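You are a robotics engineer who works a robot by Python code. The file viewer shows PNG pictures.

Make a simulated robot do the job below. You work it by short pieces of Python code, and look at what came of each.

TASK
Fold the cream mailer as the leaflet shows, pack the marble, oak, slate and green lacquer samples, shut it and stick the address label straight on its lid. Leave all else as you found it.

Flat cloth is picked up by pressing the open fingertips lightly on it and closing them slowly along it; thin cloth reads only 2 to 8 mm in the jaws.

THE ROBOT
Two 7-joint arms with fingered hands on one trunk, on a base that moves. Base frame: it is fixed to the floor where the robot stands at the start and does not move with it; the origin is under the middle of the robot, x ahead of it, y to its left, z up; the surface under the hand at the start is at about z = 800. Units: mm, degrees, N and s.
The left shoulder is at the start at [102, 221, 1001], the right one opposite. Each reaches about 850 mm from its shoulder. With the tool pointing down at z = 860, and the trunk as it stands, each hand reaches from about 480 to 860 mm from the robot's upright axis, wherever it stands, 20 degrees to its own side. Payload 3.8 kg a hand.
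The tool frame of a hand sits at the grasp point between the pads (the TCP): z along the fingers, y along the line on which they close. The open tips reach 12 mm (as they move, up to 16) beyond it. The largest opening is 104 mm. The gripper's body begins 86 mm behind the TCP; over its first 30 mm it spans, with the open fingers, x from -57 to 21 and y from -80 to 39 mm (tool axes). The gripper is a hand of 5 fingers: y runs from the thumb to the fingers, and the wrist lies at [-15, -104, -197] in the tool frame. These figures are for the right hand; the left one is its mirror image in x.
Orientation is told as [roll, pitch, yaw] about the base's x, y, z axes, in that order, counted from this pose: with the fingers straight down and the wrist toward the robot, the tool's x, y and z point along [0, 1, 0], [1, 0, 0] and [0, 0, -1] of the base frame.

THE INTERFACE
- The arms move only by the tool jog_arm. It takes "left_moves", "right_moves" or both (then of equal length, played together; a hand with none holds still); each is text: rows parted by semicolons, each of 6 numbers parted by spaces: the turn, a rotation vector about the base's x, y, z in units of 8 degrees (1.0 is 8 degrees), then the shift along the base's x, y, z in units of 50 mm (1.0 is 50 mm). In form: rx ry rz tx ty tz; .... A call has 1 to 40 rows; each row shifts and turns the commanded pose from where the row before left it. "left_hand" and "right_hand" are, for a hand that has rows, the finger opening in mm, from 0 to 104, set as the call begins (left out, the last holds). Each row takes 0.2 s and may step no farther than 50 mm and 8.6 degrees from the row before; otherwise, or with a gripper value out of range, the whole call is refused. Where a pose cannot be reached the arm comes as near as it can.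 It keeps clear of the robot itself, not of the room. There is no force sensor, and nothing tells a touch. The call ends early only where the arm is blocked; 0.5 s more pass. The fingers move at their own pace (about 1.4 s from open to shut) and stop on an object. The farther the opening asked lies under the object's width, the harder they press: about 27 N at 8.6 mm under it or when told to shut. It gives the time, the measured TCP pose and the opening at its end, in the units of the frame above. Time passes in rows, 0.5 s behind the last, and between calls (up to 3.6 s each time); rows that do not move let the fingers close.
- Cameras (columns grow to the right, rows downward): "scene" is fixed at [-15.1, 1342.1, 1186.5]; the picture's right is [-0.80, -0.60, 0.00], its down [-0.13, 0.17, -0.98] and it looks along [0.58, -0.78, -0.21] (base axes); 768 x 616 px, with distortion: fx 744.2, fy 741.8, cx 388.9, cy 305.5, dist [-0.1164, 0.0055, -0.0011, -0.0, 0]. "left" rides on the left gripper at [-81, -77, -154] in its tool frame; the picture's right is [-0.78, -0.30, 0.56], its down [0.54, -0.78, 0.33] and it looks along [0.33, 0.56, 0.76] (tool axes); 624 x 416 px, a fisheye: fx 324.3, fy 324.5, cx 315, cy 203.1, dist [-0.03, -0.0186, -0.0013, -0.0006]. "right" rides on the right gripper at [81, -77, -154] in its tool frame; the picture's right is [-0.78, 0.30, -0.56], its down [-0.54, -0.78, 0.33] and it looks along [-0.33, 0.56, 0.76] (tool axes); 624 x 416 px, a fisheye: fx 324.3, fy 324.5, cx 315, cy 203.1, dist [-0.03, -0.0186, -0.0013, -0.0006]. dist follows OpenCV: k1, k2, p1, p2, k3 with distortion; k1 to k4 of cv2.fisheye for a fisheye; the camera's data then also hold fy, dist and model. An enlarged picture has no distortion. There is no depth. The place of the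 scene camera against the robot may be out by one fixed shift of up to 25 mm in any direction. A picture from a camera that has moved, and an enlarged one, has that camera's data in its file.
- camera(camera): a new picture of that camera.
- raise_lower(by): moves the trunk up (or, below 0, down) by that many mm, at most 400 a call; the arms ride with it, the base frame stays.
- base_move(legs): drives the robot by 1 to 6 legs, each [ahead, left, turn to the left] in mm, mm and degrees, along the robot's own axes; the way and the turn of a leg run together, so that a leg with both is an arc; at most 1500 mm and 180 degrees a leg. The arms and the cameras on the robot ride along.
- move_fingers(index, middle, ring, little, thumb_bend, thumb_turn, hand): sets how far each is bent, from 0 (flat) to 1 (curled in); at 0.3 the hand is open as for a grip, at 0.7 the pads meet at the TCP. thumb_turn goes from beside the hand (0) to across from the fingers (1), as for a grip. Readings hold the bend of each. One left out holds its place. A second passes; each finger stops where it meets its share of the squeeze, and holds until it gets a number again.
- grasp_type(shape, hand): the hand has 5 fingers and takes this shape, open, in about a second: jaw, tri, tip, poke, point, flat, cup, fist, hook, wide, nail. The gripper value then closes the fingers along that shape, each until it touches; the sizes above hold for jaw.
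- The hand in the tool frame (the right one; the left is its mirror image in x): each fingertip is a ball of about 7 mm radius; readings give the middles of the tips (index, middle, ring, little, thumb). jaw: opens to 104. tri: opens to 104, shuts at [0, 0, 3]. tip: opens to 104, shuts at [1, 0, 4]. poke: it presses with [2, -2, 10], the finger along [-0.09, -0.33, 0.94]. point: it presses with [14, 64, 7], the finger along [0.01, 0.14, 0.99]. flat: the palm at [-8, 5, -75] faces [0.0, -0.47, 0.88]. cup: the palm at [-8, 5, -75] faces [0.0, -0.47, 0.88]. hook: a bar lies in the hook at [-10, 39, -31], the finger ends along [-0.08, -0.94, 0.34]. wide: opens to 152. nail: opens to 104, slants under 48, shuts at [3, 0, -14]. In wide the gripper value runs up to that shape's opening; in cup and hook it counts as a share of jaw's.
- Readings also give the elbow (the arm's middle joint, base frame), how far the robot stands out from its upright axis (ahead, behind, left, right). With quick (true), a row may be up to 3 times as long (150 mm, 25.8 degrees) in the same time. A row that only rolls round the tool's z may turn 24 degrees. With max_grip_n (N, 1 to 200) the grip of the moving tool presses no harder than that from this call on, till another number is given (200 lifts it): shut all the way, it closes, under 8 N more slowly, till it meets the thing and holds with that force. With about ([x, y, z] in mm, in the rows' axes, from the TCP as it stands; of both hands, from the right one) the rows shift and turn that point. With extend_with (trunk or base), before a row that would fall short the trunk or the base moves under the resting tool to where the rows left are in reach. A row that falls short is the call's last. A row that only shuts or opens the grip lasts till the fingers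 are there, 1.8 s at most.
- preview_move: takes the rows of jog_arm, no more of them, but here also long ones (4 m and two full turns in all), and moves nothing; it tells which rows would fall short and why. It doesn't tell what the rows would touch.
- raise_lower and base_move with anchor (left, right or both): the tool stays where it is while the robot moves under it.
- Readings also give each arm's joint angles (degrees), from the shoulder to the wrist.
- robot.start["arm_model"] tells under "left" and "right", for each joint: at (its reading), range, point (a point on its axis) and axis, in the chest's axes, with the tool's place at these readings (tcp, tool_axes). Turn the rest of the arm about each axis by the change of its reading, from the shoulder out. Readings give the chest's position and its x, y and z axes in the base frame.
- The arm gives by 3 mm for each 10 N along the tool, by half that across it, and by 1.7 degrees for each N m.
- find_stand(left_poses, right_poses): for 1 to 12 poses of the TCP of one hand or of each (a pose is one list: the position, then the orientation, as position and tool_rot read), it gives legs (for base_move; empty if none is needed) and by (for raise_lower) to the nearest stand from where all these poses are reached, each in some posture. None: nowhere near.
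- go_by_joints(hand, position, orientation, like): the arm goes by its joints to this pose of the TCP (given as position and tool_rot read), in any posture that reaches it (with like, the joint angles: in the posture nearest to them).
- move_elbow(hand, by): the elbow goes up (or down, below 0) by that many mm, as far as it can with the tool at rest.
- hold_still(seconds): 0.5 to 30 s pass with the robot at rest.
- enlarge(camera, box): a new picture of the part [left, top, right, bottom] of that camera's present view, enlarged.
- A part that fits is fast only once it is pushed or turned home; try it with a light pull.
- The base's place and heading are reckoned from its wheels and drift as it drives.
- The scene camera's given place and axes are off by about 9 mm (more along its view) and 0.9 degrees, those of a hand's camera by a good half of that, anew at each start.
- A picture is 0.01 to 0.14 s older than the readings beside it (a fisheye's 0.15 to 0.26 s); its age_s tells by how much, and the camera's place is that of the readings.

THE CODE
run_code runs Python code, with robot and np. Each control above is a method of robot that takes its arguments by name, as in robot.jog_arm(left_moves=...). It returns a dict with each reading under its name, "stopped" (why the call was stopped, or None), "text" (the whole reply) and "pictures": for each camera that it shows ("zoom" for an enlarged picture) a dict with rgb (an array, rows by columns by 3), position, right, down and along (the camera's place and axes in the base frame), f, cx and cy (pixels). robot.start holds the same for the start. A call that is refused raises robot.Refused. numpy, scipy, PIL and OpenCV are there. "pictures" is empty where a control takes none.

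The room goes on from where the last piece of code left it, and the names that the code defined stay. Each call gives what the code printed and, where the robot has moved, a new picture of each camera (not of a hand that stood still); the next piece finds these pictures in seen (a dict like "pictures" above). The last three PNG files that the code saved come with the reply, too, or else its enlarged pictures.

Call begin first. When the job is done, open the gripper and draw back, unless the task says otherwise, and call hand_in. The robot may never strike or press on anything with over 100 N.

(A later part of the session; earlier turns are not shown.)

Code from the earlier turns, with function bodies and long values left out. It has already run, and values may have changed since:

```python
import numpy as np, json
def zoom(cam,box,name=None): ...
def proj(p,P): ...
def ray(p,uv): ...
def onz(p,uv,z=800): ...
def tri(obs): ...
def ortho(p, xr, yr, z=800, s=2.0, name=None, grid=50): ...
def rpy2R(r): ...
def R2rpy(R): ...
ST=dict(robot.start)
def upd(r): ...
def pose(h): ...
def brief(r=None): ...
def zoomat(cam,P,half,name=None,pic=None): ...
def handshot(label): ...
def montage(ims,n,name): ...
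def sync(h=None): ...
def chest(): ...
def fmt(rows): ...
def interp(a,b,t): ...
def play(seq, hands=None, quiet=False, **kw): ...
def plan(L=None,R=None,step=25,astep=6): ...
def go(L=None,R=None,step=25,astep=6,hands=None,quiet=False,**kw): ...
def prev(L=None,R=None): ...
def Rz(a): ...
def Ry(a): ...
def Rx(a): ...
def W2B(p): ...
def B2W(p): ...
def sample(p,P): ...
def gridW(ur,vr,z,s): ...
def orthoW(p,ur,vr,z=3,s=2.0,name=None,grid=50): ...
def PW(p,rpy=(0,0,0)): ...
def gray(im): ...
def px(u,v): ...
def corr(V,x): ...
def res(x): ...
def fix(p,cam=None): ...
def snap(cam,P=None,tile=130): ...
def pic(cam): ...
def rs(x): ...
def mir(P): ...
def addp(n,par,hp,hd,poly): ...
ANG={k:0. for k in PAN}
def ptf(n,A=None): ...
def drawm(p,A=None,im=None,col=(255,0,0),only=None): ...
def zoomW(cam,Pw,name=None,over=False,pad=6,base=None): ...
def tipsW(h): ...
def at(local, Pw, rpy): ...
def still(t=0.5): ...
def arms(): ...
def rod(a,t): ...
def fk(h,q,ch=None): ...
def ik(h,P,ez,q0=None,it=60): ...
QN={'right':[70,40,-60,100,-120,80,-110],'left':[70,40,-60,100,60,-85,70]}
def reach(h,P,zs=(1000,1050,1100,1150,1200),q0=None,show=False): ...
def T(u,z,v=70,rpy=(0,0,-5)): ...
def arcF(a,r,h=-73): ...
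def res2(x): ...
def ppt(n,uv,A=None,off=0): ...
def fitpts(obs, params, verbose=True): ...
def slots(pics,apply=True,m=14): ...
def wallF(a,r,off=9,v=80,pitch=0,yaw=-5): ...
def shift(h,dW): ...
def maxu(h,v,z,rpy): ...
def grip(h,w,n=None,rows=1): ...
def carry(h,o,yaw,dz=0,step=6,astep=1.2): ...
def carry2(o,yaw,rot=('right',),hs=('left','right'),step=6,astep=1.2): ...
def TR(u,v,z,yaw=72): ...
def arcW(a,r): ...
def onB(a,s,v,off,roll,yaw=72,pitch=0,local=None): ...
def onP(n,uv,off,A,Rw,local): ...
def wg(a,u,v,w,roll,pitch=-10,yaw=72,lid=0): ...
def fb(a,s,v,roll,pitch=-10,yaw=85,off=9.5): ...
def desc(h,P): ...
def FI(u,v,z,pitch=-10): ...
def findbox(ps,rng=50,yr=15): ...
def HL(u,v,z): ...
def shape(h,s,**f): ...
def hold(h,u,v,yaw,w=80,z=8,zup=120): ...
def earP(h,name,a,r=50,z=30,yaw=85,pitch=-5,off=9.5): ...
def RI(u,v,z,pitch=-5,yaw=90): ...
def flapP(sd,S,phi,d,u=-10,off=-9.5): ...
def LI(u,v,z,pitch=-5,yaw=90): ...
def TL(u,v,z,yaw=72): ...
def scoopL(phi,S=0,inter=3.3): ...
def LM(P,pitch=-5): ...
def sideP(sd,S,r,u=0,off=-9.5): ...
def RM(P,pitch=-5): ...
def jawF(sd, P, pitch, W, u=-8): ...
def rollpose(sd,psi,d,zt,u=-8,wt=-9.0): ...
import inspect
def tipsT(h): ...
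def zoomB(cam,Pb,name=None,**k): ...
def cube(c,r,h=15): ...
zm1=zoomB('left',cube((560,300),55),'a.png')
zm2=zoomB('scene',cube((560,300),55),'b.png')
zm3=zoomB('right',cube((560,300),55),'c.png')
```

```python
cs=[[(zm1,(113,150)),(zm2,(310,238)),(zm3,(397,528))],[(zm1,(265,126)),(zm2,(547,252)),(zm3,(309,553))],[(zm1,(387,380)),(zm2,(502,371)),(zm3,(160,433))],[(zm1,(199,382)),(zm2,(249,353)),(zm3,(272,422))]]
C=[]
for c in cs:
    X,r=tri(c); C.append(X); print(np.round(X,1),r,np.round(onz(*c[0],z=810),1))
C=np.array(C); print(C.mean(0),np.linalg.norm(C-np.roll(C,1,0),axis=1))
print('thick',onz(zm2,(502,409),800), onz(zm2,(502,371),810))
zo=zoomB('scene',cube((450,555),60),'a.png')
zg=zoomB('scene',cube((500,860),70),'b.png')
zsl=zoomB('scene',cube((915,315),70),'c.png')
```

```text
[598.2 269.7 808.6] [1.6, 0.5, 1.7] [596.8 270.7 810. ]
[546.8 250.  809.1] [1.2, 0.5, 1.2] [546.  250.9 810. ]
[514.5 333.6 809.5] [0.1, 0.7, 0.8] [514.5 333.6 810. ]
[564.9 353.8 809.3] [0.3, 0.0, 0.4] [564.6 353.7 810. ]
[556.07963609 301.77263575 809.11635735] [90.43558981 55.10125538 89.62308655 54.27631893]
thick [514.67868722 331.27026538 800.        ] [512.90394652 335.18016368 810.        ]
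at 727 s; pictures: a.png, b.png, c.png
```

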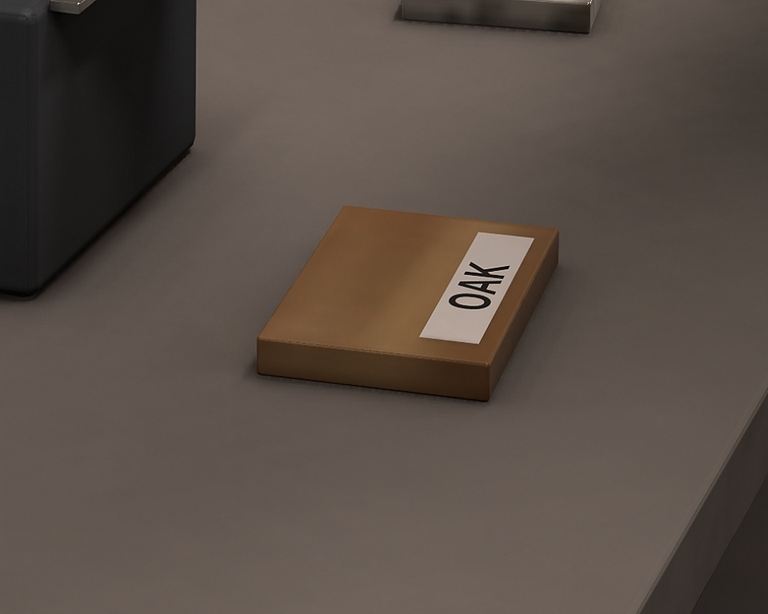

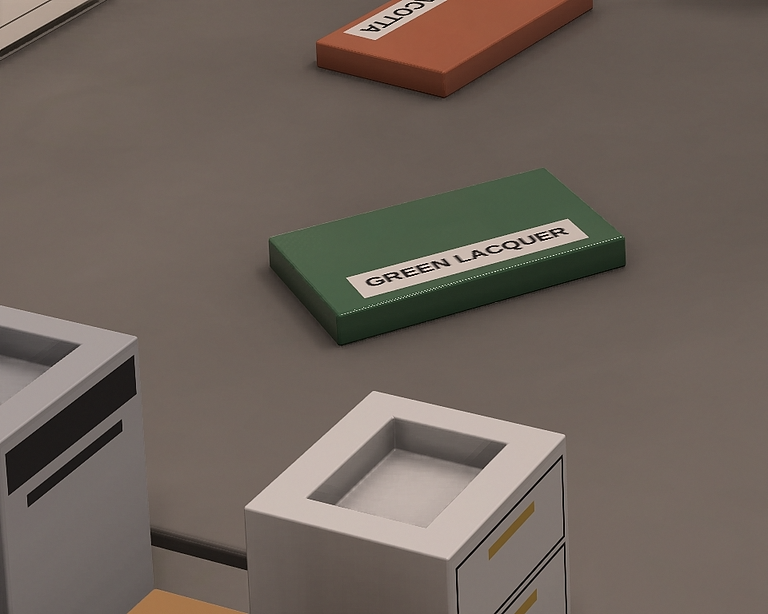

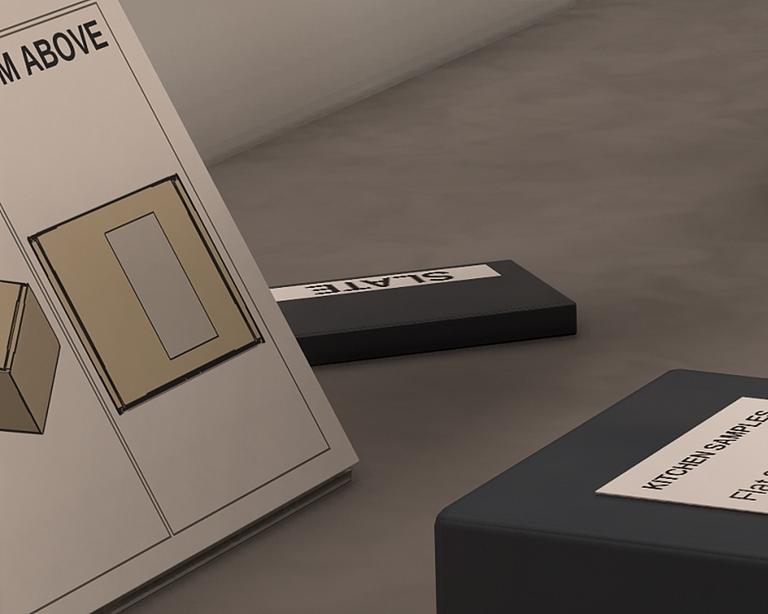

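```python
def rect(p,px,z=808.5):
    C=np.array([onz(p,q,z) for q in px]); e=np.roll(C,-1,0)-C; L=np.linalg.norm(e,axis=1)
    i=int(L[0]+L[2]>L[1]+L[3]); s=e[i]-e[i+2]; l=e[1-i]-e[3-i]
    a1=np.degrees(np.arctan2(s[1],s[0])); a2=np.degrees(np.arctan2(l[1],l[0]))+90
    w=lambda a:(a+90)%180-90
    print('centre',np.round(C.mean(0),1),'sides',np.round(L,1),'short dir',round(w(a1),1),round(w(a2),1)); return C.mean(0),w(a2)
rect(zm1,[(113,150),(265,126),(387,380),(199,382)],809)
rect(zo,[(344,206),(558,229),(490,365),(257,338)])
rect(zg,[(542,167),(625,237),(338,315),(269,238)])
print(onz(zo,(489,402),800),onz(zg,(339,346),800),onz(zg,(338,315),808.5))
print([np.round(onz(zsl,q,808.5)) for q in [(511,260),(577,304),(300,336),(272,287)]])
def PB(p,rpy): return (np.array(p,float),rpy2R(rpy))
for P in (PB((556,302,811),(0,0,21)),PB((556,302,930),(0,0,21)),PW((10,0,14),(0,0,0)),PW((10,0,130),(0,0,0)),PB((450,555,811),(0,0,15)),PB((915,315,811),(0,0,-60)),PB((500,860,811),(0,0,65))):
    reach('left',P,q0=QN['left'])
print({k:ST[k] for k in ST if 'base' in k or 'stand' in k or 'chest' in k})
```

```text
centre [555.4 302.2 809. ] sides [54.7 88.7 54.1 89.3] short dir 21.5 21.0
centre [447.9 547.8 808.5] sides [54.7 89.9 55.1 90.2] short dir 18.6 18.4
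centre [505.9 833.3 808.5] sides [55.3 89.8 54.2 89.4] short dir -22.4 -22.6
[406.9361461  582.96141088 800.        ] [496.86017069 886.43854422 800.        ] [498.0965282  885.10376354 808.5       ]
[array([917., 259., 808.]), array([868., 287., 808.]), array([911., 359., 808.]), array([954., 323., 808.])]
l  1000:j4/7 1050:j4/7 1100:j4/7 1150:j4/7 1200:j3/5
l  1000:j4/-8 1050:j4/-8 1100:j4/-8 1150:j4/-8 1200:j4/-8
l  1000:j2/33 1050:j2/38 1100:j2/38 1150:j2/35 1200:j3/22
l  1000:j6/21 1050:j6/23 1100:j6/28 1150:j6/34 1200:j2/40
l  1000:j4/15 1050:j1/13 1100:j1/2 1150:j1/-7 1200:j2/4
l  1000:x30 1050:x19 1100:x14 1150:x14 1200:x14
l  1000:j6/55 1050:j1/38 1100:j1/23 1150:j1/7 1200:j1/-16
{'stands out': [532.0, 362.0, 571.0, 503.0], 'chest position': [207.1, 96.8, 1226.8], 'chest axes': [[0.9914, -0.1123, -0.0671], [0.1126, 0.9936, 0.0], [0.0666, -0.0075, 0.9977]]}
at 727 s; pictures: none, as the robot has not moved
```

```python
print(QN)
qr=np.array(ST['right_joints']) if 'right_joints' in ST else None
print([k for k in ST])
for P in (PB((556,302,811),(0,0,21)),PB((556,302,930),(0,0,21)),PW((10,0,14),(0,0,0)),PW((10,0,130),(0,0,0))):
    reach('right',P,q0=QN['left'])
for P in (PB((448,548,811),(0,0,18)),PB((448,548,930),(0,0,18)),PB((448,548,930),(0,0,-20)),PB((915,311,811),(0,0,-30)),PB((915,311,880),(0,0,-30)),PB((506,833,811),(0,0,-22)),PB((506,833,930),(0,0,-22))):
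    reach('left',P,q0=QN['left'])
arms()
```

```text
{'right': [70, 40, -60, 100, -120, 80, -110], 'left': [70, 40, -60, 100, 60, -85, 70]}
['stopped', 'text', 'time_s', 'left_position', 'left_tool_rot', 'left_grip_width', 'left_shape', 'left_bend', 'left_fingertips', 'left_joint angles', 'left_elbow', 'right_position', 'right_tool_rot', 'right_grip_width', 'right_shape', 'right_bend', 'right_fingertips', 'right_joint angles', 'right_elbow', 'trunk travel left (down, up)', 'robot x, y, heading', 'stands out', 'chest position', 'chest axes', 'pictures', 'arm_model', "left joints allow a turn about the tool's z of", "right joints allow a turn about the tool's z of"]
r  1000:j2/14 1050:j2/13 1100:j2/10 1150:j2/5 1200:j2/-1
r  1000:j2/8 1050:j2/12 1100:j2/13 1150:j2/12 1200:j2/10
r  1000:j6/39 1050:j6/42 1100:j4/46 1150:j3/37 1200:j3/22
r  1000:j6/21 1050:j6/25 1100:j6/30 1150:j4/35 1200:j4/35
l  1000:j4/13 1050:j1/12 1100:j1/2 1150:j1/-7 1200:j2/4
l  1000:j4/0 1050:j4/0 1100:j4/0 1150:j1/-6 1200:j1/-17
l  1000:j4/13 1050:j4/13 1100:j1/5 1150:j1/-5 1200:j1/-16
l  1000:x23 1050:j2/32 1100:j4/37 1150:j3/36 1200:j5/-65
l  1000:x30 1050:j2/36 1100:j4/50 1150:j4/50 1200:j3/30
l  1000:x24 1050:x11 1100:x4 1150:x4 1200:x7
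l  1000:x28 1050:x13 1100:j6/17 1150:j1/29 1200:j1/-7
left elbow [379.8, 588.8, 1215.8] q [84.0, 80.7, -84.3, 115.4, 96.0, -50.8, -15.4]
right elbow [379.0, -361.6, 1150.5] q [70.0, 52.6, -79.0, 118.8, 55.4, -57.1, 31.8]
at 727 s; pictures: none, as the robot has not moved
```

```python
sync('left'); sync('right')
shape('right','tri'); grip('right',75); still(1.0); print(ST['right_fingertips'])
go(L=PB((740,400,1020),(0,0,-45)),step=15,quiet=True,hands={'left':90})
Pm=PB((555.6,302.2,850),(0,0,21))
wp=[PB((600,120,945),(0,0,25)),PB((555.6,302.2,925),(0,0,21)),Pm]
print(prev(R=wp)[:200])
go(R=wp,step=18); still()
zoomB('scene',cube((556,302),65,70),'a.png')
zoomB('right',cube((556,302),65,50),'b.png');
```

```text
right tri [[8.2, 57.9, 2.6], [-8.9, 58.9, 3.9], [-24.9, -6.9, -55.3], [-36.0, -7.7, -62.5], [1.1, -60.1, 2.0]]
grip right 74.5 None
[[9.1, 45.9, 4.0], [-9.2, 44.9, 4.0], [-24.9, -6.9, -55.3], [-37.5, -9.3, -62.7], [-0.3, -44.7, 1.9]]
PREV 9 every row is in reach
right fingertips at the last pose, as now bent (base frame): [[594.0, 328.0, 846.0], [601.0, 311.0, 846.0], [558.0, 277.0, 905.0], [561.0, 265.0, 912.0], [514.0, 287.0, 847.0]]
every row is in reach
right fingertips at the last pose, as now bent (base frame): [[594.0, 328.0, 846.0], [601.0, 311.0, 846.0], [558.0, 277.0, 905.0], [561.0, 265.0, 912.0], [514.0, 287.0, 847.0]]
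t=741.4 stop=None
 l p=[739.6, 401.7, 1021.1] rot=[-0.3, 0.2, -45.1] w=88.6 err=[-0.4  1.7  1.1] aerr=[-0.1  0.4 -0.1]
 r p=[557.5, 304.4, 848.3] rot=[-0.5, 0.2, 21.2] w=74.9 err=[ 1.9  2.2 -1.7] aerr=[-0.5  0.   0.2]
at 742 s; pictures: scene, right, left, a.png, b.png
```

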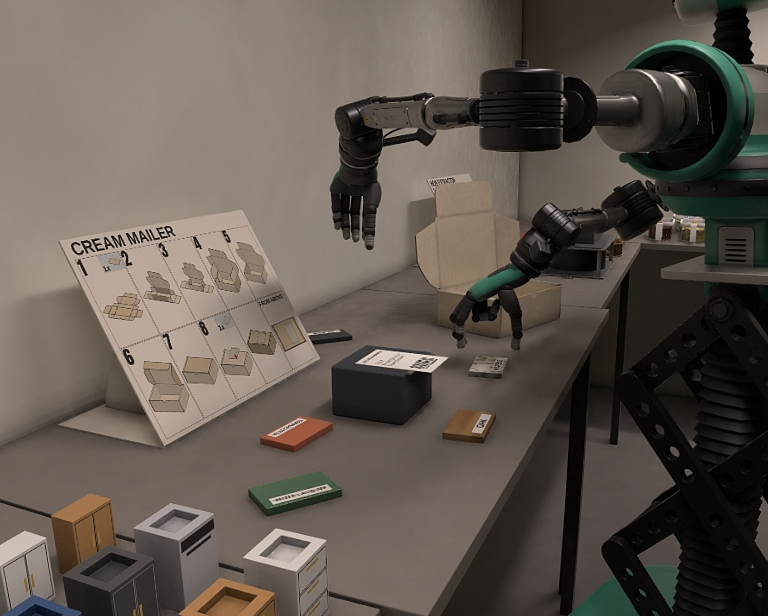

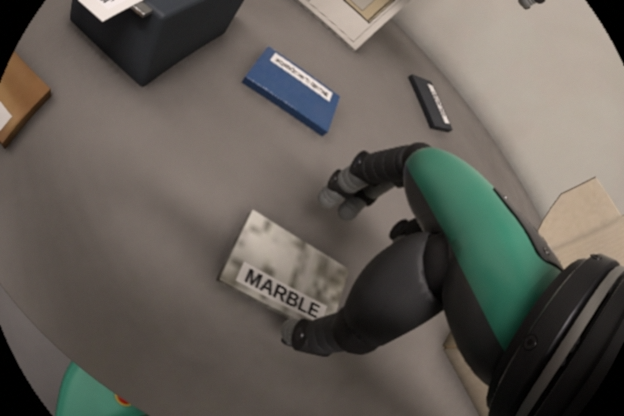

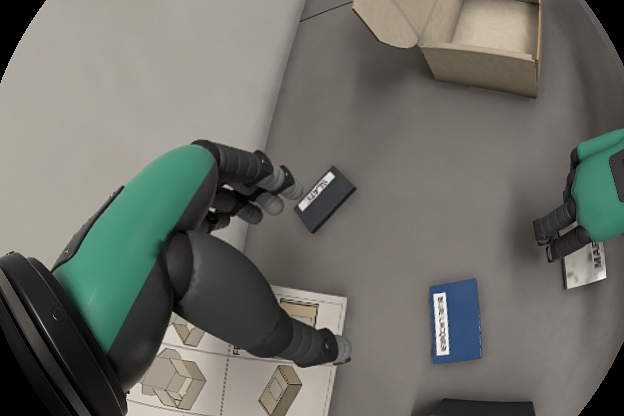

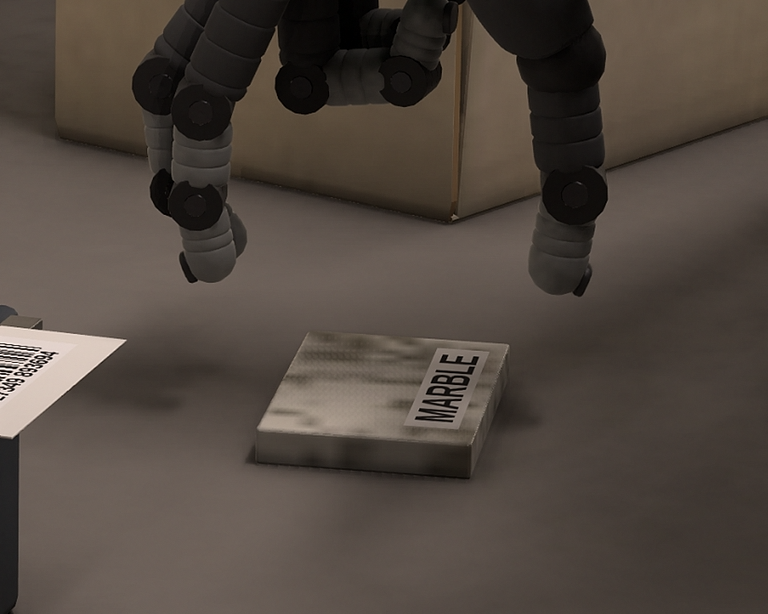

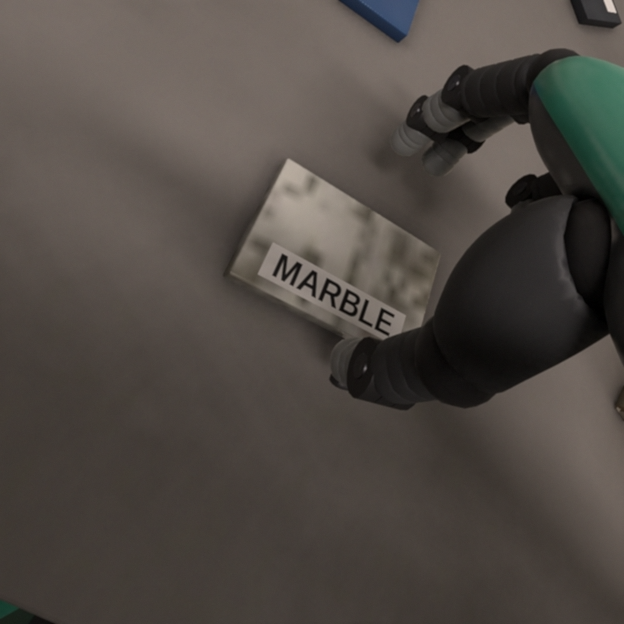

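```python
def pick(h,c,yaw,z=810,w=72,n=16,pitch=-1):
    key=h[0].upper(); still(); sync(h)
    go(**{key:[PB((c[0],c[1],826),(0,pitch,yaw))]},step=8,quiet=True,hands={h:w}); still(); sync(h)
    go(**{key:[PB((c[0],c[1],z),(0,pitch,yaw))]},step=4,quiet=True); still()
    print('down',np.round(pose(h)[0],1))
    grip(h,30,n=n,rows=5); still()
    print('tips',np.round(np.array(ST[h+'_fingertips'])@pose(h)[1].T+pose(h)[0],1)[[0,1,4]].tolist())
    go(**{key:[PB((c[0],c[1],830),(0,pitch,yaw))]},step=4,quiet=True); still(); print('w',ST[h+'_grip_width'],np.round(pose(h)[0],1))
pick('right',(555.6,302.2),21)
zoomB('scene',cube((556,302),65,70),'a.png');
```

```text
down [553.7 303.4 810.8]
grip right 47.6 None
tips [[573.8, 322.0, 807.5], [579.6, 305.3, 808.5], [515.8, 288.5, 808.5]]
w 46.9 [554.1 303.2 828.2]
at 750 s; pictures: scene, right, a.png
```

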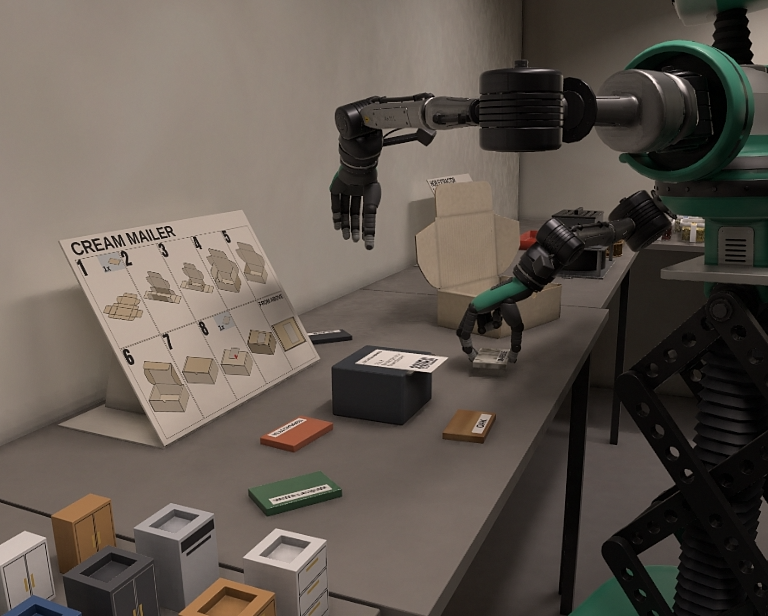

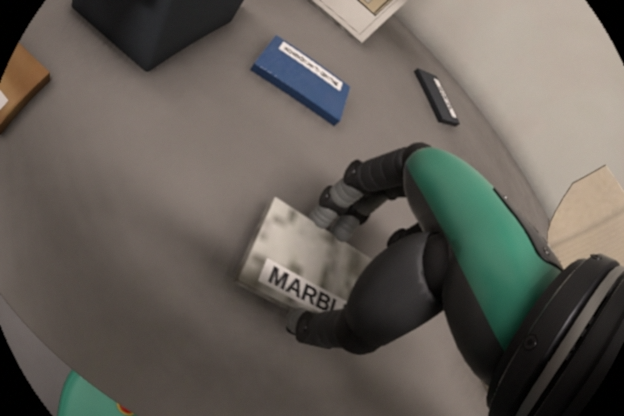

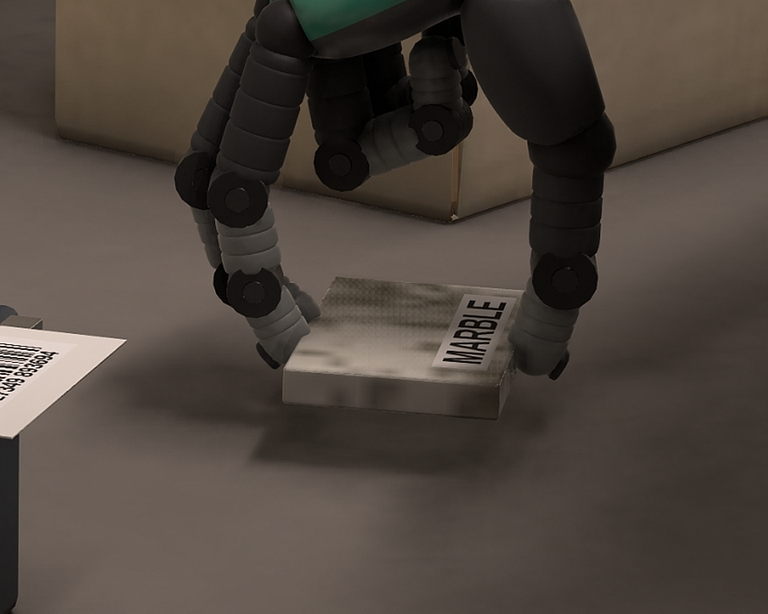

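```python
def place(h,u,v,zs,yaw=0,w=68,pitch=-1,zup=125):
    key=h[0].upper()
    go(**{key:[PW((u,v,zs+24),(0,pitch,yaw))]},step=10,quiet=True); still(); sync(h)
    go(**{key:[PW((u,v,zs+11),(0,pitch,yaw))]},step=3,quiet=True); still()
    print('at',np.round(B2W(pose(h)[0]),1),ST[h+'_grip_width'])
    grip(h,w,rows=4); still()
    go(**{key:[PW((u,v,zup),(0,pitch,yaw))]},step=12,quiet=True); still()
wp=[PB((555.6,302.2,920),(0,-1,21)),PW((-20,110,125),(0,-1,15)),PW((12,0,120),(0,-1,0))]
go(R=wp,step=14,astep=4); still(); sync('right')
print(ST['right_grip_width'])
place('right',12,0,3)
zoomW('right',[(u,v,z) for u in(-80,80) for v in (-110,110) for z in (0,80)],'a.png',over=True);
```

```text
t=756.9 stop=None
 l p=[740.1, 400.7, 1021.8] rot=[-0.3, 0.2, -45.1] w=88.6 err=[0.1 0.7 1.8] aerr=[-0.1  0.4 -0.1]
 r p=[707.5, -4.6, 917.6] rot=[0.1, -0.9, -7.9] w=46.0 err=[-1.7  1.4 -2.4] aerr=[ 0.1  0.1 -0.2]
46.0
at [12.7  1.  14.7] 45.8
grip right 66.4 None
at 768 s; pictures: scene, right, a.png
```

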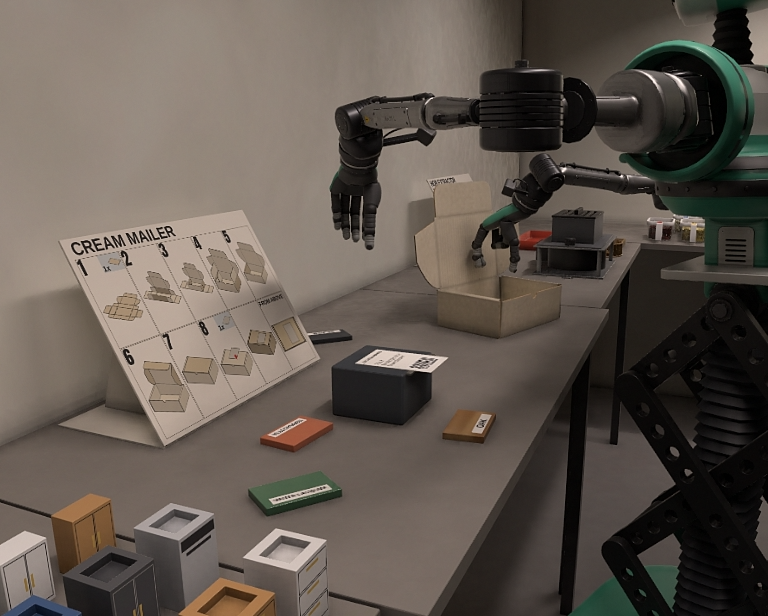

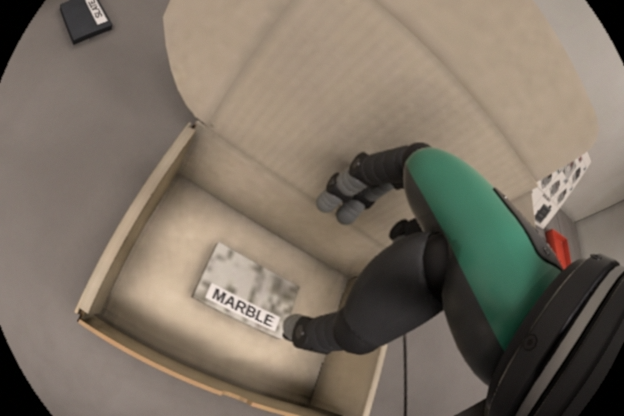

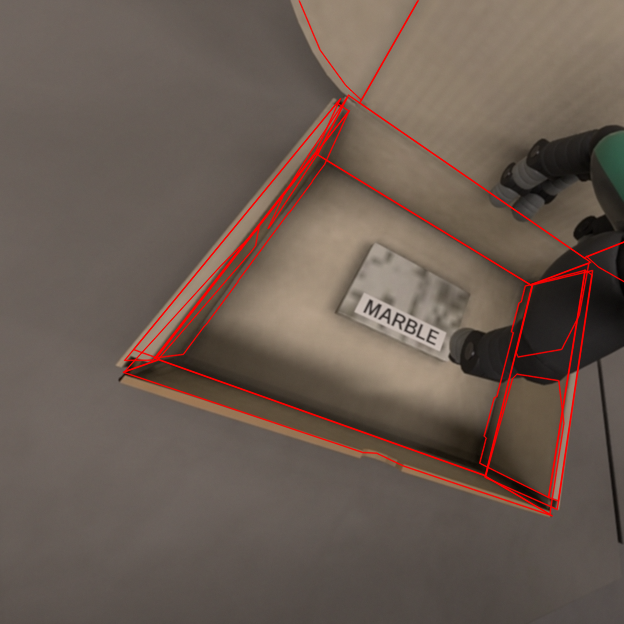

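```python
sync('right'); sync('left')
go(R=[PW((-20,-60,170),(0,0,15)),PW((-70,-230,170),(0,0,25))],step=22,quiet=True)
shape('left','tri'); grip('left',72)
wp=[PB((620,480,1000),(0,0,-35)),PB((500,560,970),(0,0,-20))]
print(prev(L=wp)[:200])
go(L=wp,step=18); still(); arms()
zl1=zoomB('left',cube((520,550),110,80),'a.png')
zl2=zoomB('scene',cube((560,550),90,85),'b.png')
```

```text
left tri [[-8.6, 57.7, 3.0], [9.4, 58.8, 4.1], [24.6, -6.5, -55.6], [37.2, -7.5, -61.9], [0.7, -60.0, 2.2]]
grip left 71.2 None
PREV 6 every row is in reach
left fingertips at the last pose, as now bent (base frame): [[538.0, 539.0, 966.0], [544.0, 554.0, 966.0], [502.0, 586.0, 1025.0], [505.0, 597.0, 1032.0], [459.0, 575.0, 967.0]]
every row is in reach
left fingertips at the last pose, as now bent (base frame): [[538.0, 539.0, 966.0], [544.0, 554.0, 966.0], [502.0, 586.0, 1025.0], [505.0, 597.0, 1032.0], [459.0, 575.0, 967.0]]
t=777.9 stop=None
 l p=[499.8, 562.0, 968.5] rot=[0.1, -0.4, -19.9] w=70.9 err=[-0.2  2.  -1.5] aerr=[-0.  -0.4  0.1]
 r p=[596.5, -222.7, 970.3] rot=[0.0, -0.6, 17.7] w=68.2 err=[-0.5  0.2  0.3] aerr=[ 0.2 -0.6  0.4]
left elbow [93.1, 545.0, 1248.8] q [85.7, 139.5, -98.2, 126.6, 109.7, -43.4, -38.7]
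right elbow [210.7, -421.4, 1220.1] q [53.3, 91.0, -61.0, 129.9, 69.8, -45.1, 21.9]
at 778 s; pictures: scene, right, left, a.png, b.png
```

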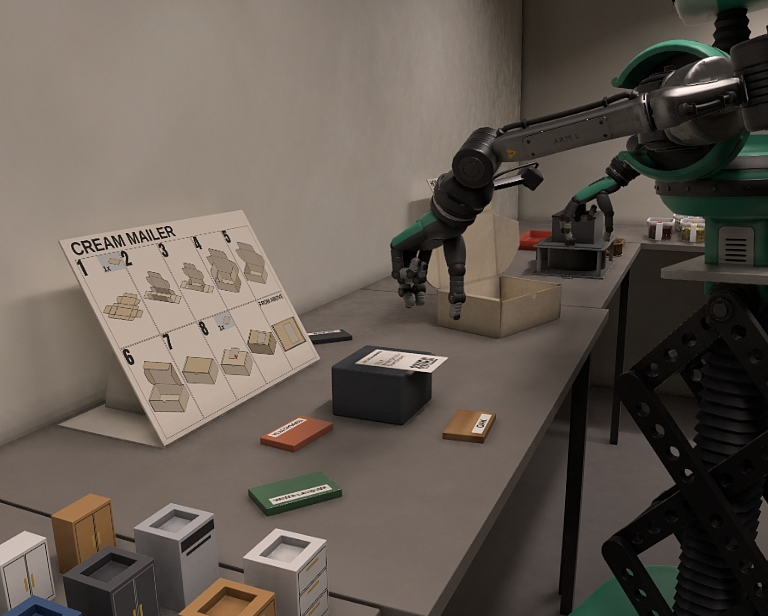

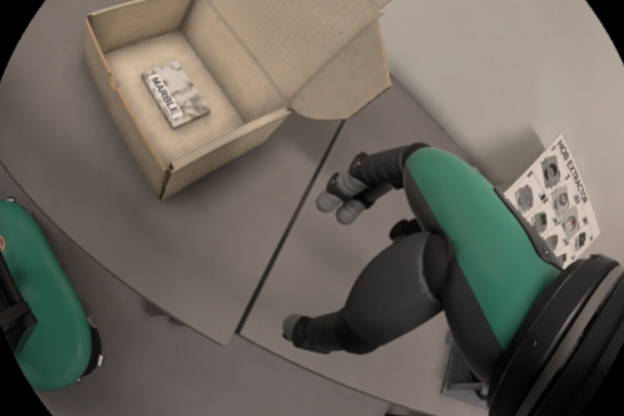

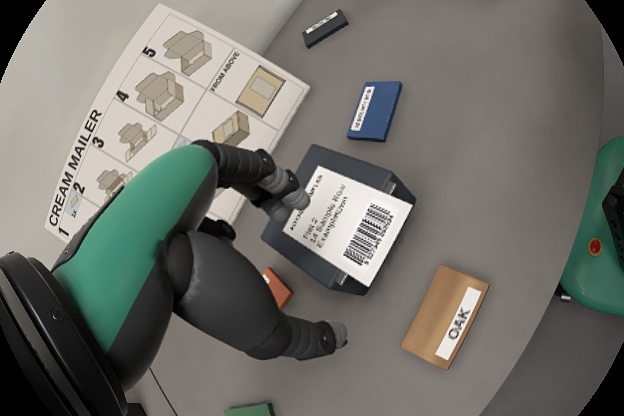

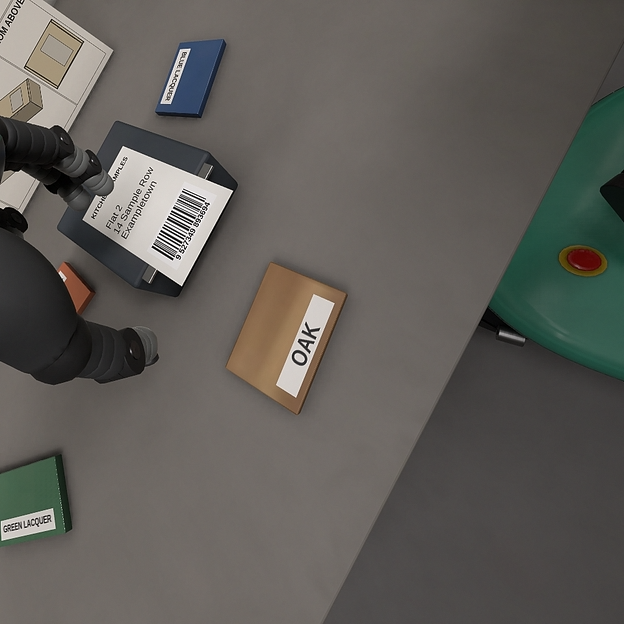

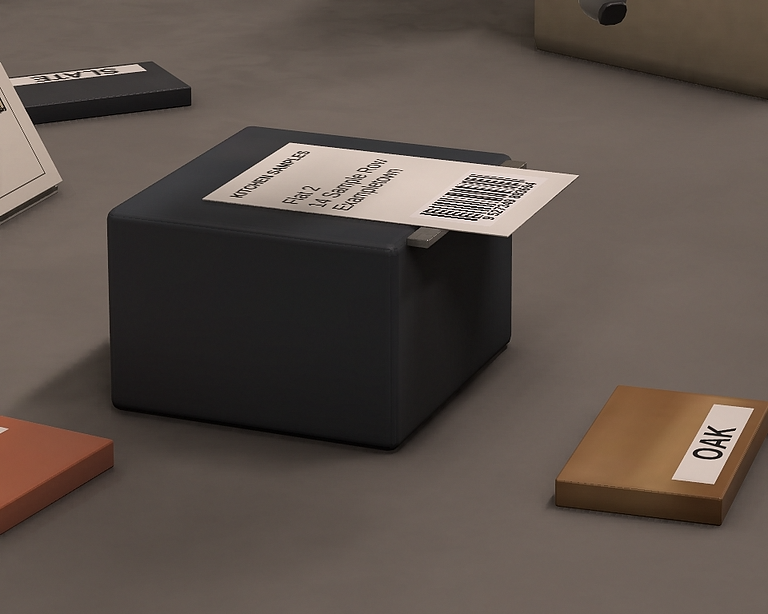

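```python
for n,c in dict(labFR=[(zl1,(234,190)),(zl2,(579,175))],labFL=[(zl1,(182,286)),(zl2,(510,236))],labBR=[(zl1,(123,146)),(zl2,(290,143))],dispBR=[(zl1,(117,121)),(zl2,(246,128))],dispBL=[(zl1,(57,227)),(zl2,(108,214))]).items():
    X,r=tri(c); print(n,np.round(X,1),r)
print([np.round(onz(zl2,q,868),1) for q in [(579,175),(510,236),(203,199),(290,143)]])
print('disp foot',[np.round(onz(zl2,q,800),1) for q in [(112,409),(397,450),(511,345)]])
co,yo=rect(zl1,[(273,262),(347,293),(297,414),(227,367)])
m=robot.start['arm_model']['left']
try: print([j['range'] for j in (m['joints'] if 'joints' in m else m)])
except Exception as e: print(m.keys())
```

```text
labFR [518.1 492.7 876. ] [0.1, 0.1]
labFL [499.7 566.9 876.3] [0.4, 0.4]
labBR [628.9 519.9 876. ] [0.0, 0.0]
dispBR [660.2 505.9 872.8] [0.9, 0.9]
dispBL [633.3 619.5 873.1] [0.0, 0.0]
[array([532.2, 470. , 868. ]), array([513.1, 545.8, 868. ]), array([627.5, 573.8, 868. ]), array([645.6, 498. , 868. ])]
disp foot [array([634.2, 618.8, 800. ]), array([529.2, 591.2, 800. ]), array([554.5, 481.2, 800. ])]
centre [446.7 549.7 808.5] sides [52.9 89.6 53.3 89.3] short dir 17.8 17.7
dict_keys(['at', 'range', 'point', 'axis', 'slides', 'tcp', 'tool_axes'])
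at 778 s; pictures: none, as the robot has not moved
```

```python
print(m['range'])
d=np.array([np.cos(np.radians(18)),np.sin(np.radians(18))]); nrm=np.array([-d[1],d[0]])
cg=np.array([447,549])+27*nrm-3*d; print(cg)
sync('left')
wp=[PB((cg[0]-5,cg[1]+5,930),(0,0,0)),PB((cg[0]-5,cg[1]+5,900),(0,-1,18)),PB((cg[0],cg[1],870),(0,-1,18)),PB((cg[0],cg[1],810),(0,-1,18))]
print(prev(L=wp)[:600])
r=upd(robot.move_elbow(hand='left',by=-120)); arms(); sync('left')
print(prev(L=wp)[:600])
```

```text
[[-66.0, 170.0], [-23.0, 147.0], [-147.0, 147.0], [2.0, 144.0], [-164.0, 164.0], [-115.0, 115.0], [-172.0, 172.0]]
[435.8033716  573.75147496]
PREV 6 every row is in reach
left fingertips at the last pose, as now bent (base frame): [[480.0, 578.0, 808.0], [475.0, 594.0, 808.0], [422.0, 594.0, 866.0], [417.0, 604.0, 873.0], [395.0, 559.0, 808.0]]
every row is in reach
left fingertips at the last pose, as now bent (base frame): [[480.0, 578.0, 808.0], [475.0, 594.0, 808.0], [422.0, 594.0, 866.0], [417.0, 604.0, 873.0], [395.0, 559.0, 808.0]]
left elbow [88.7, 525.2, 1136.5] q [113.7, 144.6, -105.7, 127.0, 94.2, -64.2, -33.3]
right elbow [207.7, -423.0, 1221.9] q [54.0, 91.6, -60.3, 130.4, 70.8, -45.6, 21.7]
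PREV 6 every row is in reach
left fingertips at the last pose, as now bent (base frame): [[479.0, 579.0, 808.0], [473.0, 595.0, 808.0], [420.0, 594.0, 866.0], [415.0, 604.0, 873.0], [393.0, 559.0, 807.0]]
every row is in reach
left fingertips at the last pose, as now bent (base frame): [[479.0, 579.0, 808.0], [473.0, 595.0, 808.0], [420.0, 594.0, 866.0], [415.0, 604.0, 873.0], [393.0, 559.0, 807.0]]
at 780 s; pictures: scene
```

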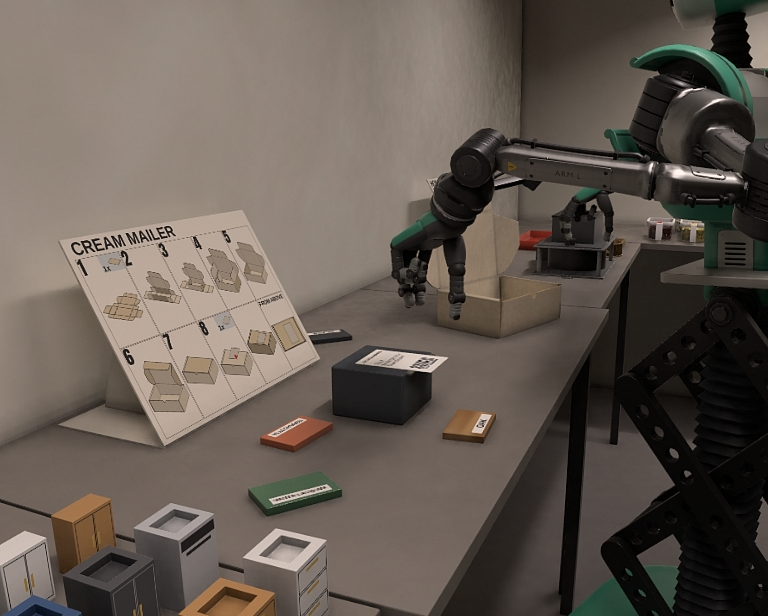

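```python
go(L=wp[:2],step=14,astep=5,quiet=True); still(); sync('left')
go(L=PB((cg[0],cg[1],850),(0,-1,18)),step=10); still(); arms()
zoomB('left',cube((470,560),70,80),'a.png')
zoomB('scene',cube((470,560),80,110),'b.png');
```

```text
t=784.3 stop=None
 l p=[436.6, 573.5, 849.7] rot=[0.2, -1.2, 18.2] w=70.9 err=[ 0.8 -0.3 -0.3] aerr=[ 0.3 -0.1  0.2]
 r p=[596.4, -222.9, 970.8] rot=[0.0, -0.5, 17.7] w=68.2 err=[-0.6 -0.   0.8] aerr=[ 0.2 -0.5  0.4]
left elbow [187.5, 561.9, 1343.6] q [44.0, 129.9, -108.1, 132.8, 144.4, 21.2, -45.4]
right elbow [207.7, -423.0, 1221.9] q [53.9, 91.4, -60.5, 130.2, 70.6, -45.5, 21.7]
at 785 s; pictures: scene, left, a.png, b.png
```

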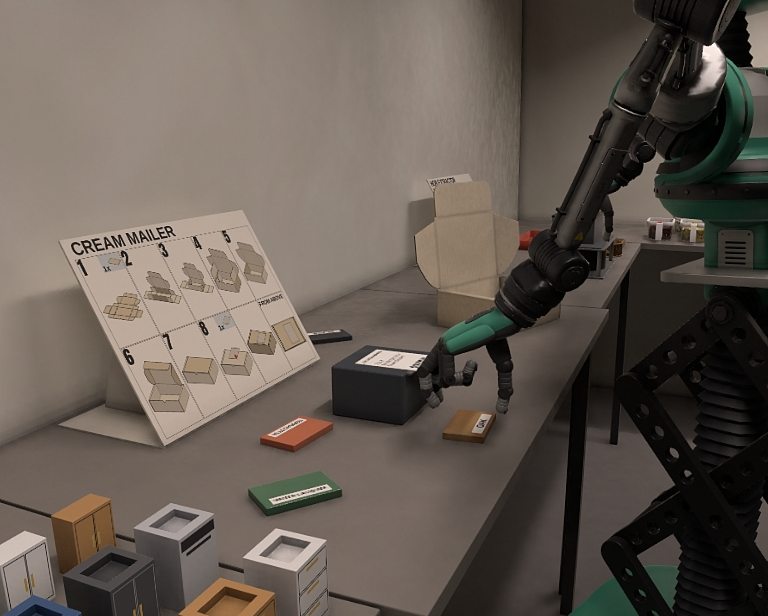

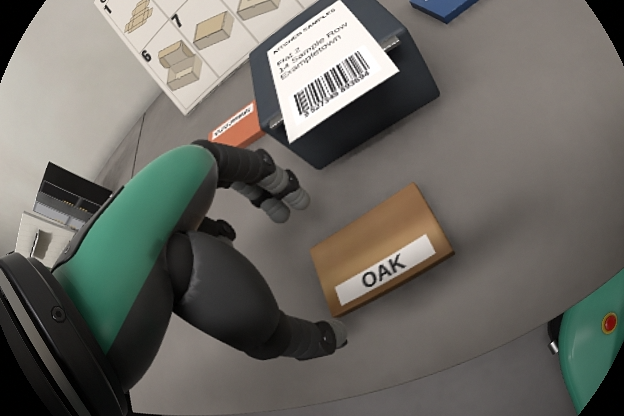

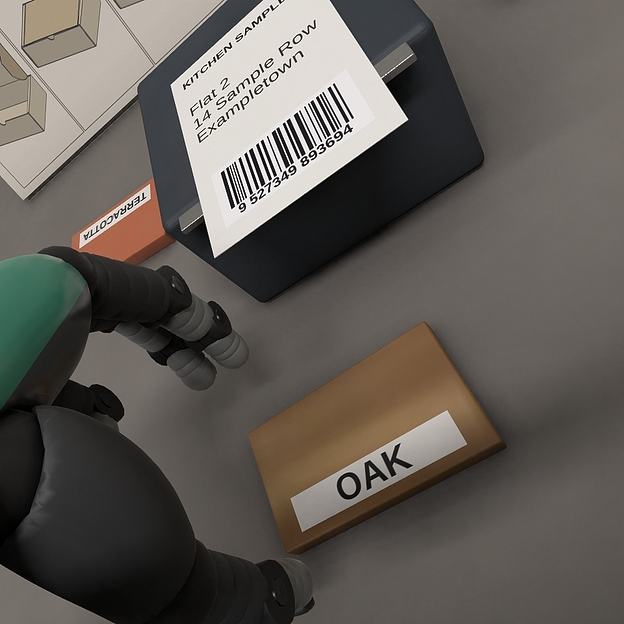

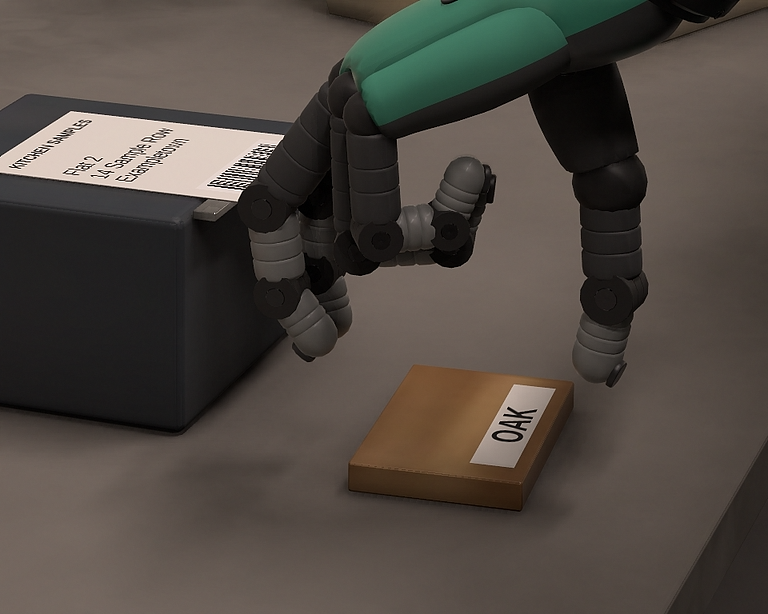

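```python
pick('left',cg,18)
go(L=[PB((cg[0]-8,cg[1]+3,915),(0,-1,18))],step=10,quiet=True); still(); arms()
print(ST['left_grip_width'],ST['left_fingertips'])
zoomB('scene',cube((470,560),80,170),'b.png');
```

```text
down [436.3 573.3 811.3]
grip left 48.1 None
tips [[467.0, 575.8, 807.9], [461.5, 591.7, 808.7], [402.9, 563.4, 808.9]]
w 47.0 [435.9 574.8 829.9]
left elbow [167.3, 522.3, 1401.8] q [38.2, 142.7, -99.9, 138.8, 139.3, 13.8, -36.5]
right elbow [211.7, -422.2, 1226.6] q [50.9, 90.9, -58.7, 129.7, 69.7, -44.9, 21.9]
47.0 [[-8.1, 29.8, 4.7], [8.7, 29.4, 4.0], [24.7, -4.3, -65.7], [37.0, -5.4, -71.0], [-0.2, -35.0, 2.7]]
at 796 s; pictures: scene, left, b.png
```

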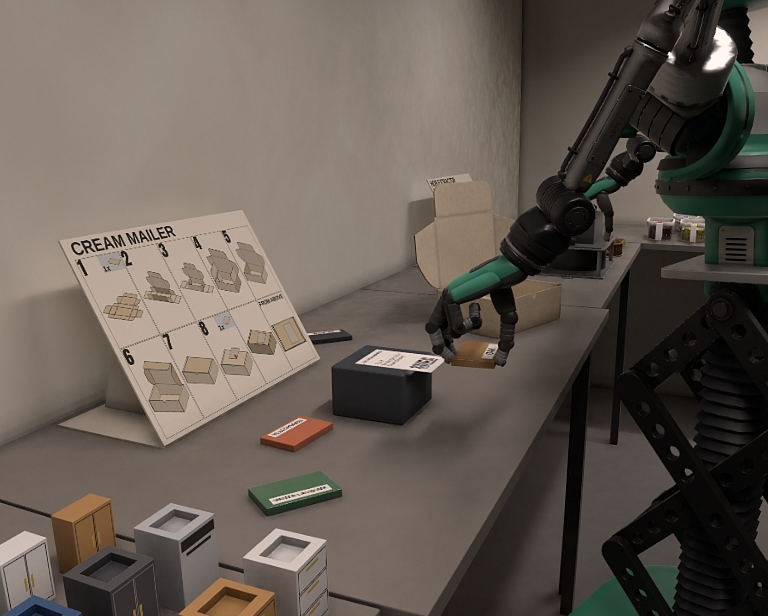

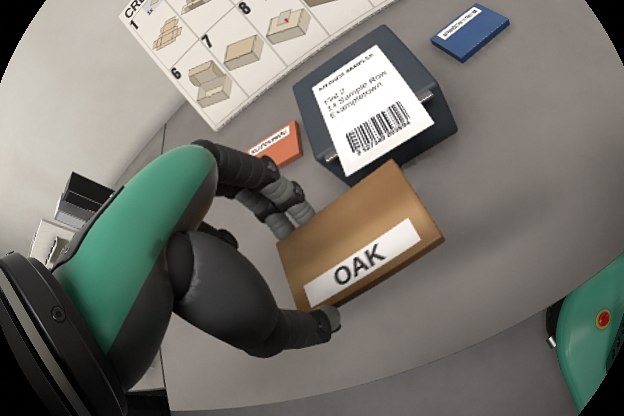

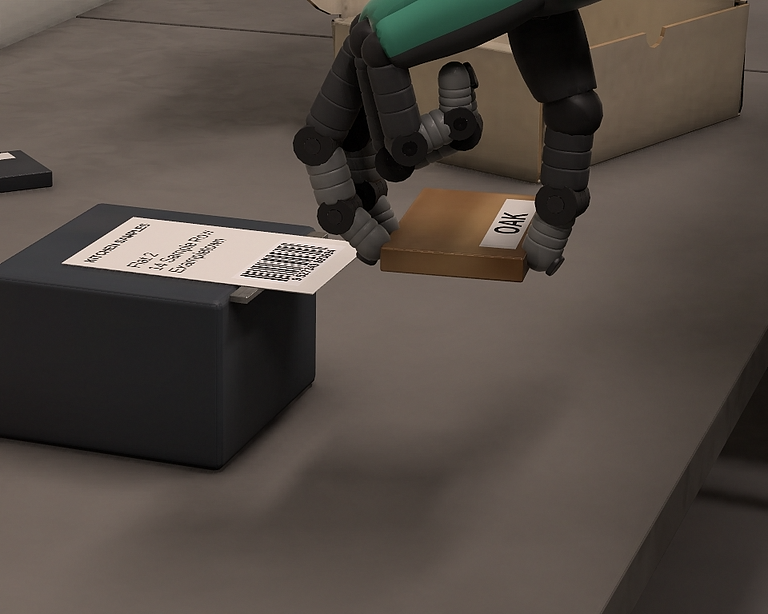

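```python
sync('left')
wp=[PB((470,570,935),(0,-1,-10)),PB((560,520,940),(0,-1,-30))]
print(prev(L=wp)[:150]); go(L=wp,step=12,astep=3.5,quiet=True); still(); arms()
wp=[PB((640,300,940),(0,-1,-25)),PW((9,27,125),(0,-1,0))]
print(prev(L=wp+[PW((9,27,22),(0,-1,0))])[:150])
```

```text
PREV 4 every row is in reach
left fingertips at the last pose, as now bent (base frame): [[582.0, 497.0, 936.0], [589.0, 512.0, 936.0], [568.0, 544.0, 1005.0], [572.0, 555.0, 1010.0], [529.0, 537.0, 936.0]]
every row is in reach
left fingertips at the last pose, as now bent (base frame): [[582.0, 497.0, 936.0], [589.0, 512.0, 936.0], [568.0, 544.0, 1005.0
left elbow [183.9, 587.4, 1298.6] q [63.0, 122.8, -88.4, 121.8, 124.0, -29.3, -48.8]
right elbow [211.7, -422.2, 1226.6] q [50.9, 90.9, -58.7, 129.7, 69.7, -44.9, 21.9]
PREV 11 every row is in reach
left fingertips at the last pose, as now bent (base frame): [[739.0, 8.0, 818.0], [740.0, 25.0, 818.0], [708.0, 45.0, 888.0], [708.0, 58.0, 893.0], [675.0, 24.0, 818.0]]
every row is in reach
left fingertips at the last pose, as now bent (base frame): [[739.0, 8.0, 818.0], [740.0, 25.0, 818.0], [708.0, 45.0, 888.0], [7
at 800 s; pictures: scene, left
```

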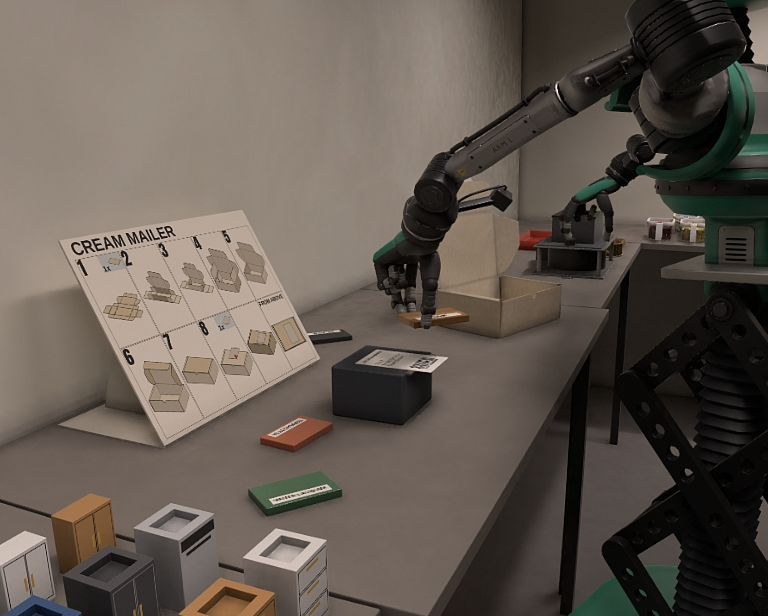

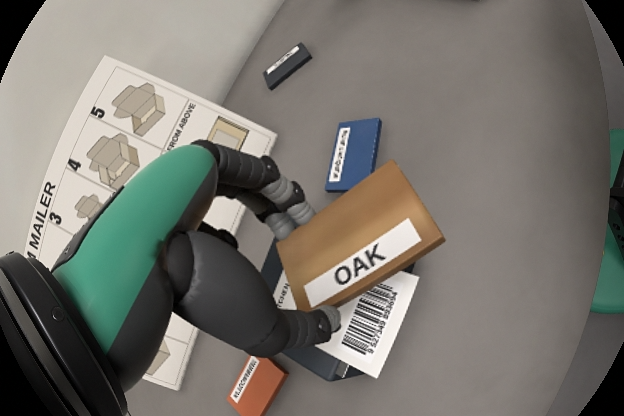

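```python
go(L=wp,step=14,astep=3.5,quiet=True); still(); sync('left'); print(ST['left_grip_width'])
place('left',9.5,28,11.7)
zoomW('left',[(u,v,z) for u in(-80,80) for v in (-110,110) for z in (0,80)],'a.png',over=False); arms()
```

```text
46.9
at [ 9.6 26.2 25.7] 46.9
grip left 68.1 None
left elbow [510.2, 361.7, 1062.3] q [56.6, 20.2, -67.5, 101.8, 21.8, -88.2, 66.1]
right elbow [214.9, -422.1, 1223.5] q [50.9, 91.0, -58.7, 129.8, 69.8, -45.0, 21.9]
at 818 s; pictures: scene, left, a.png
```

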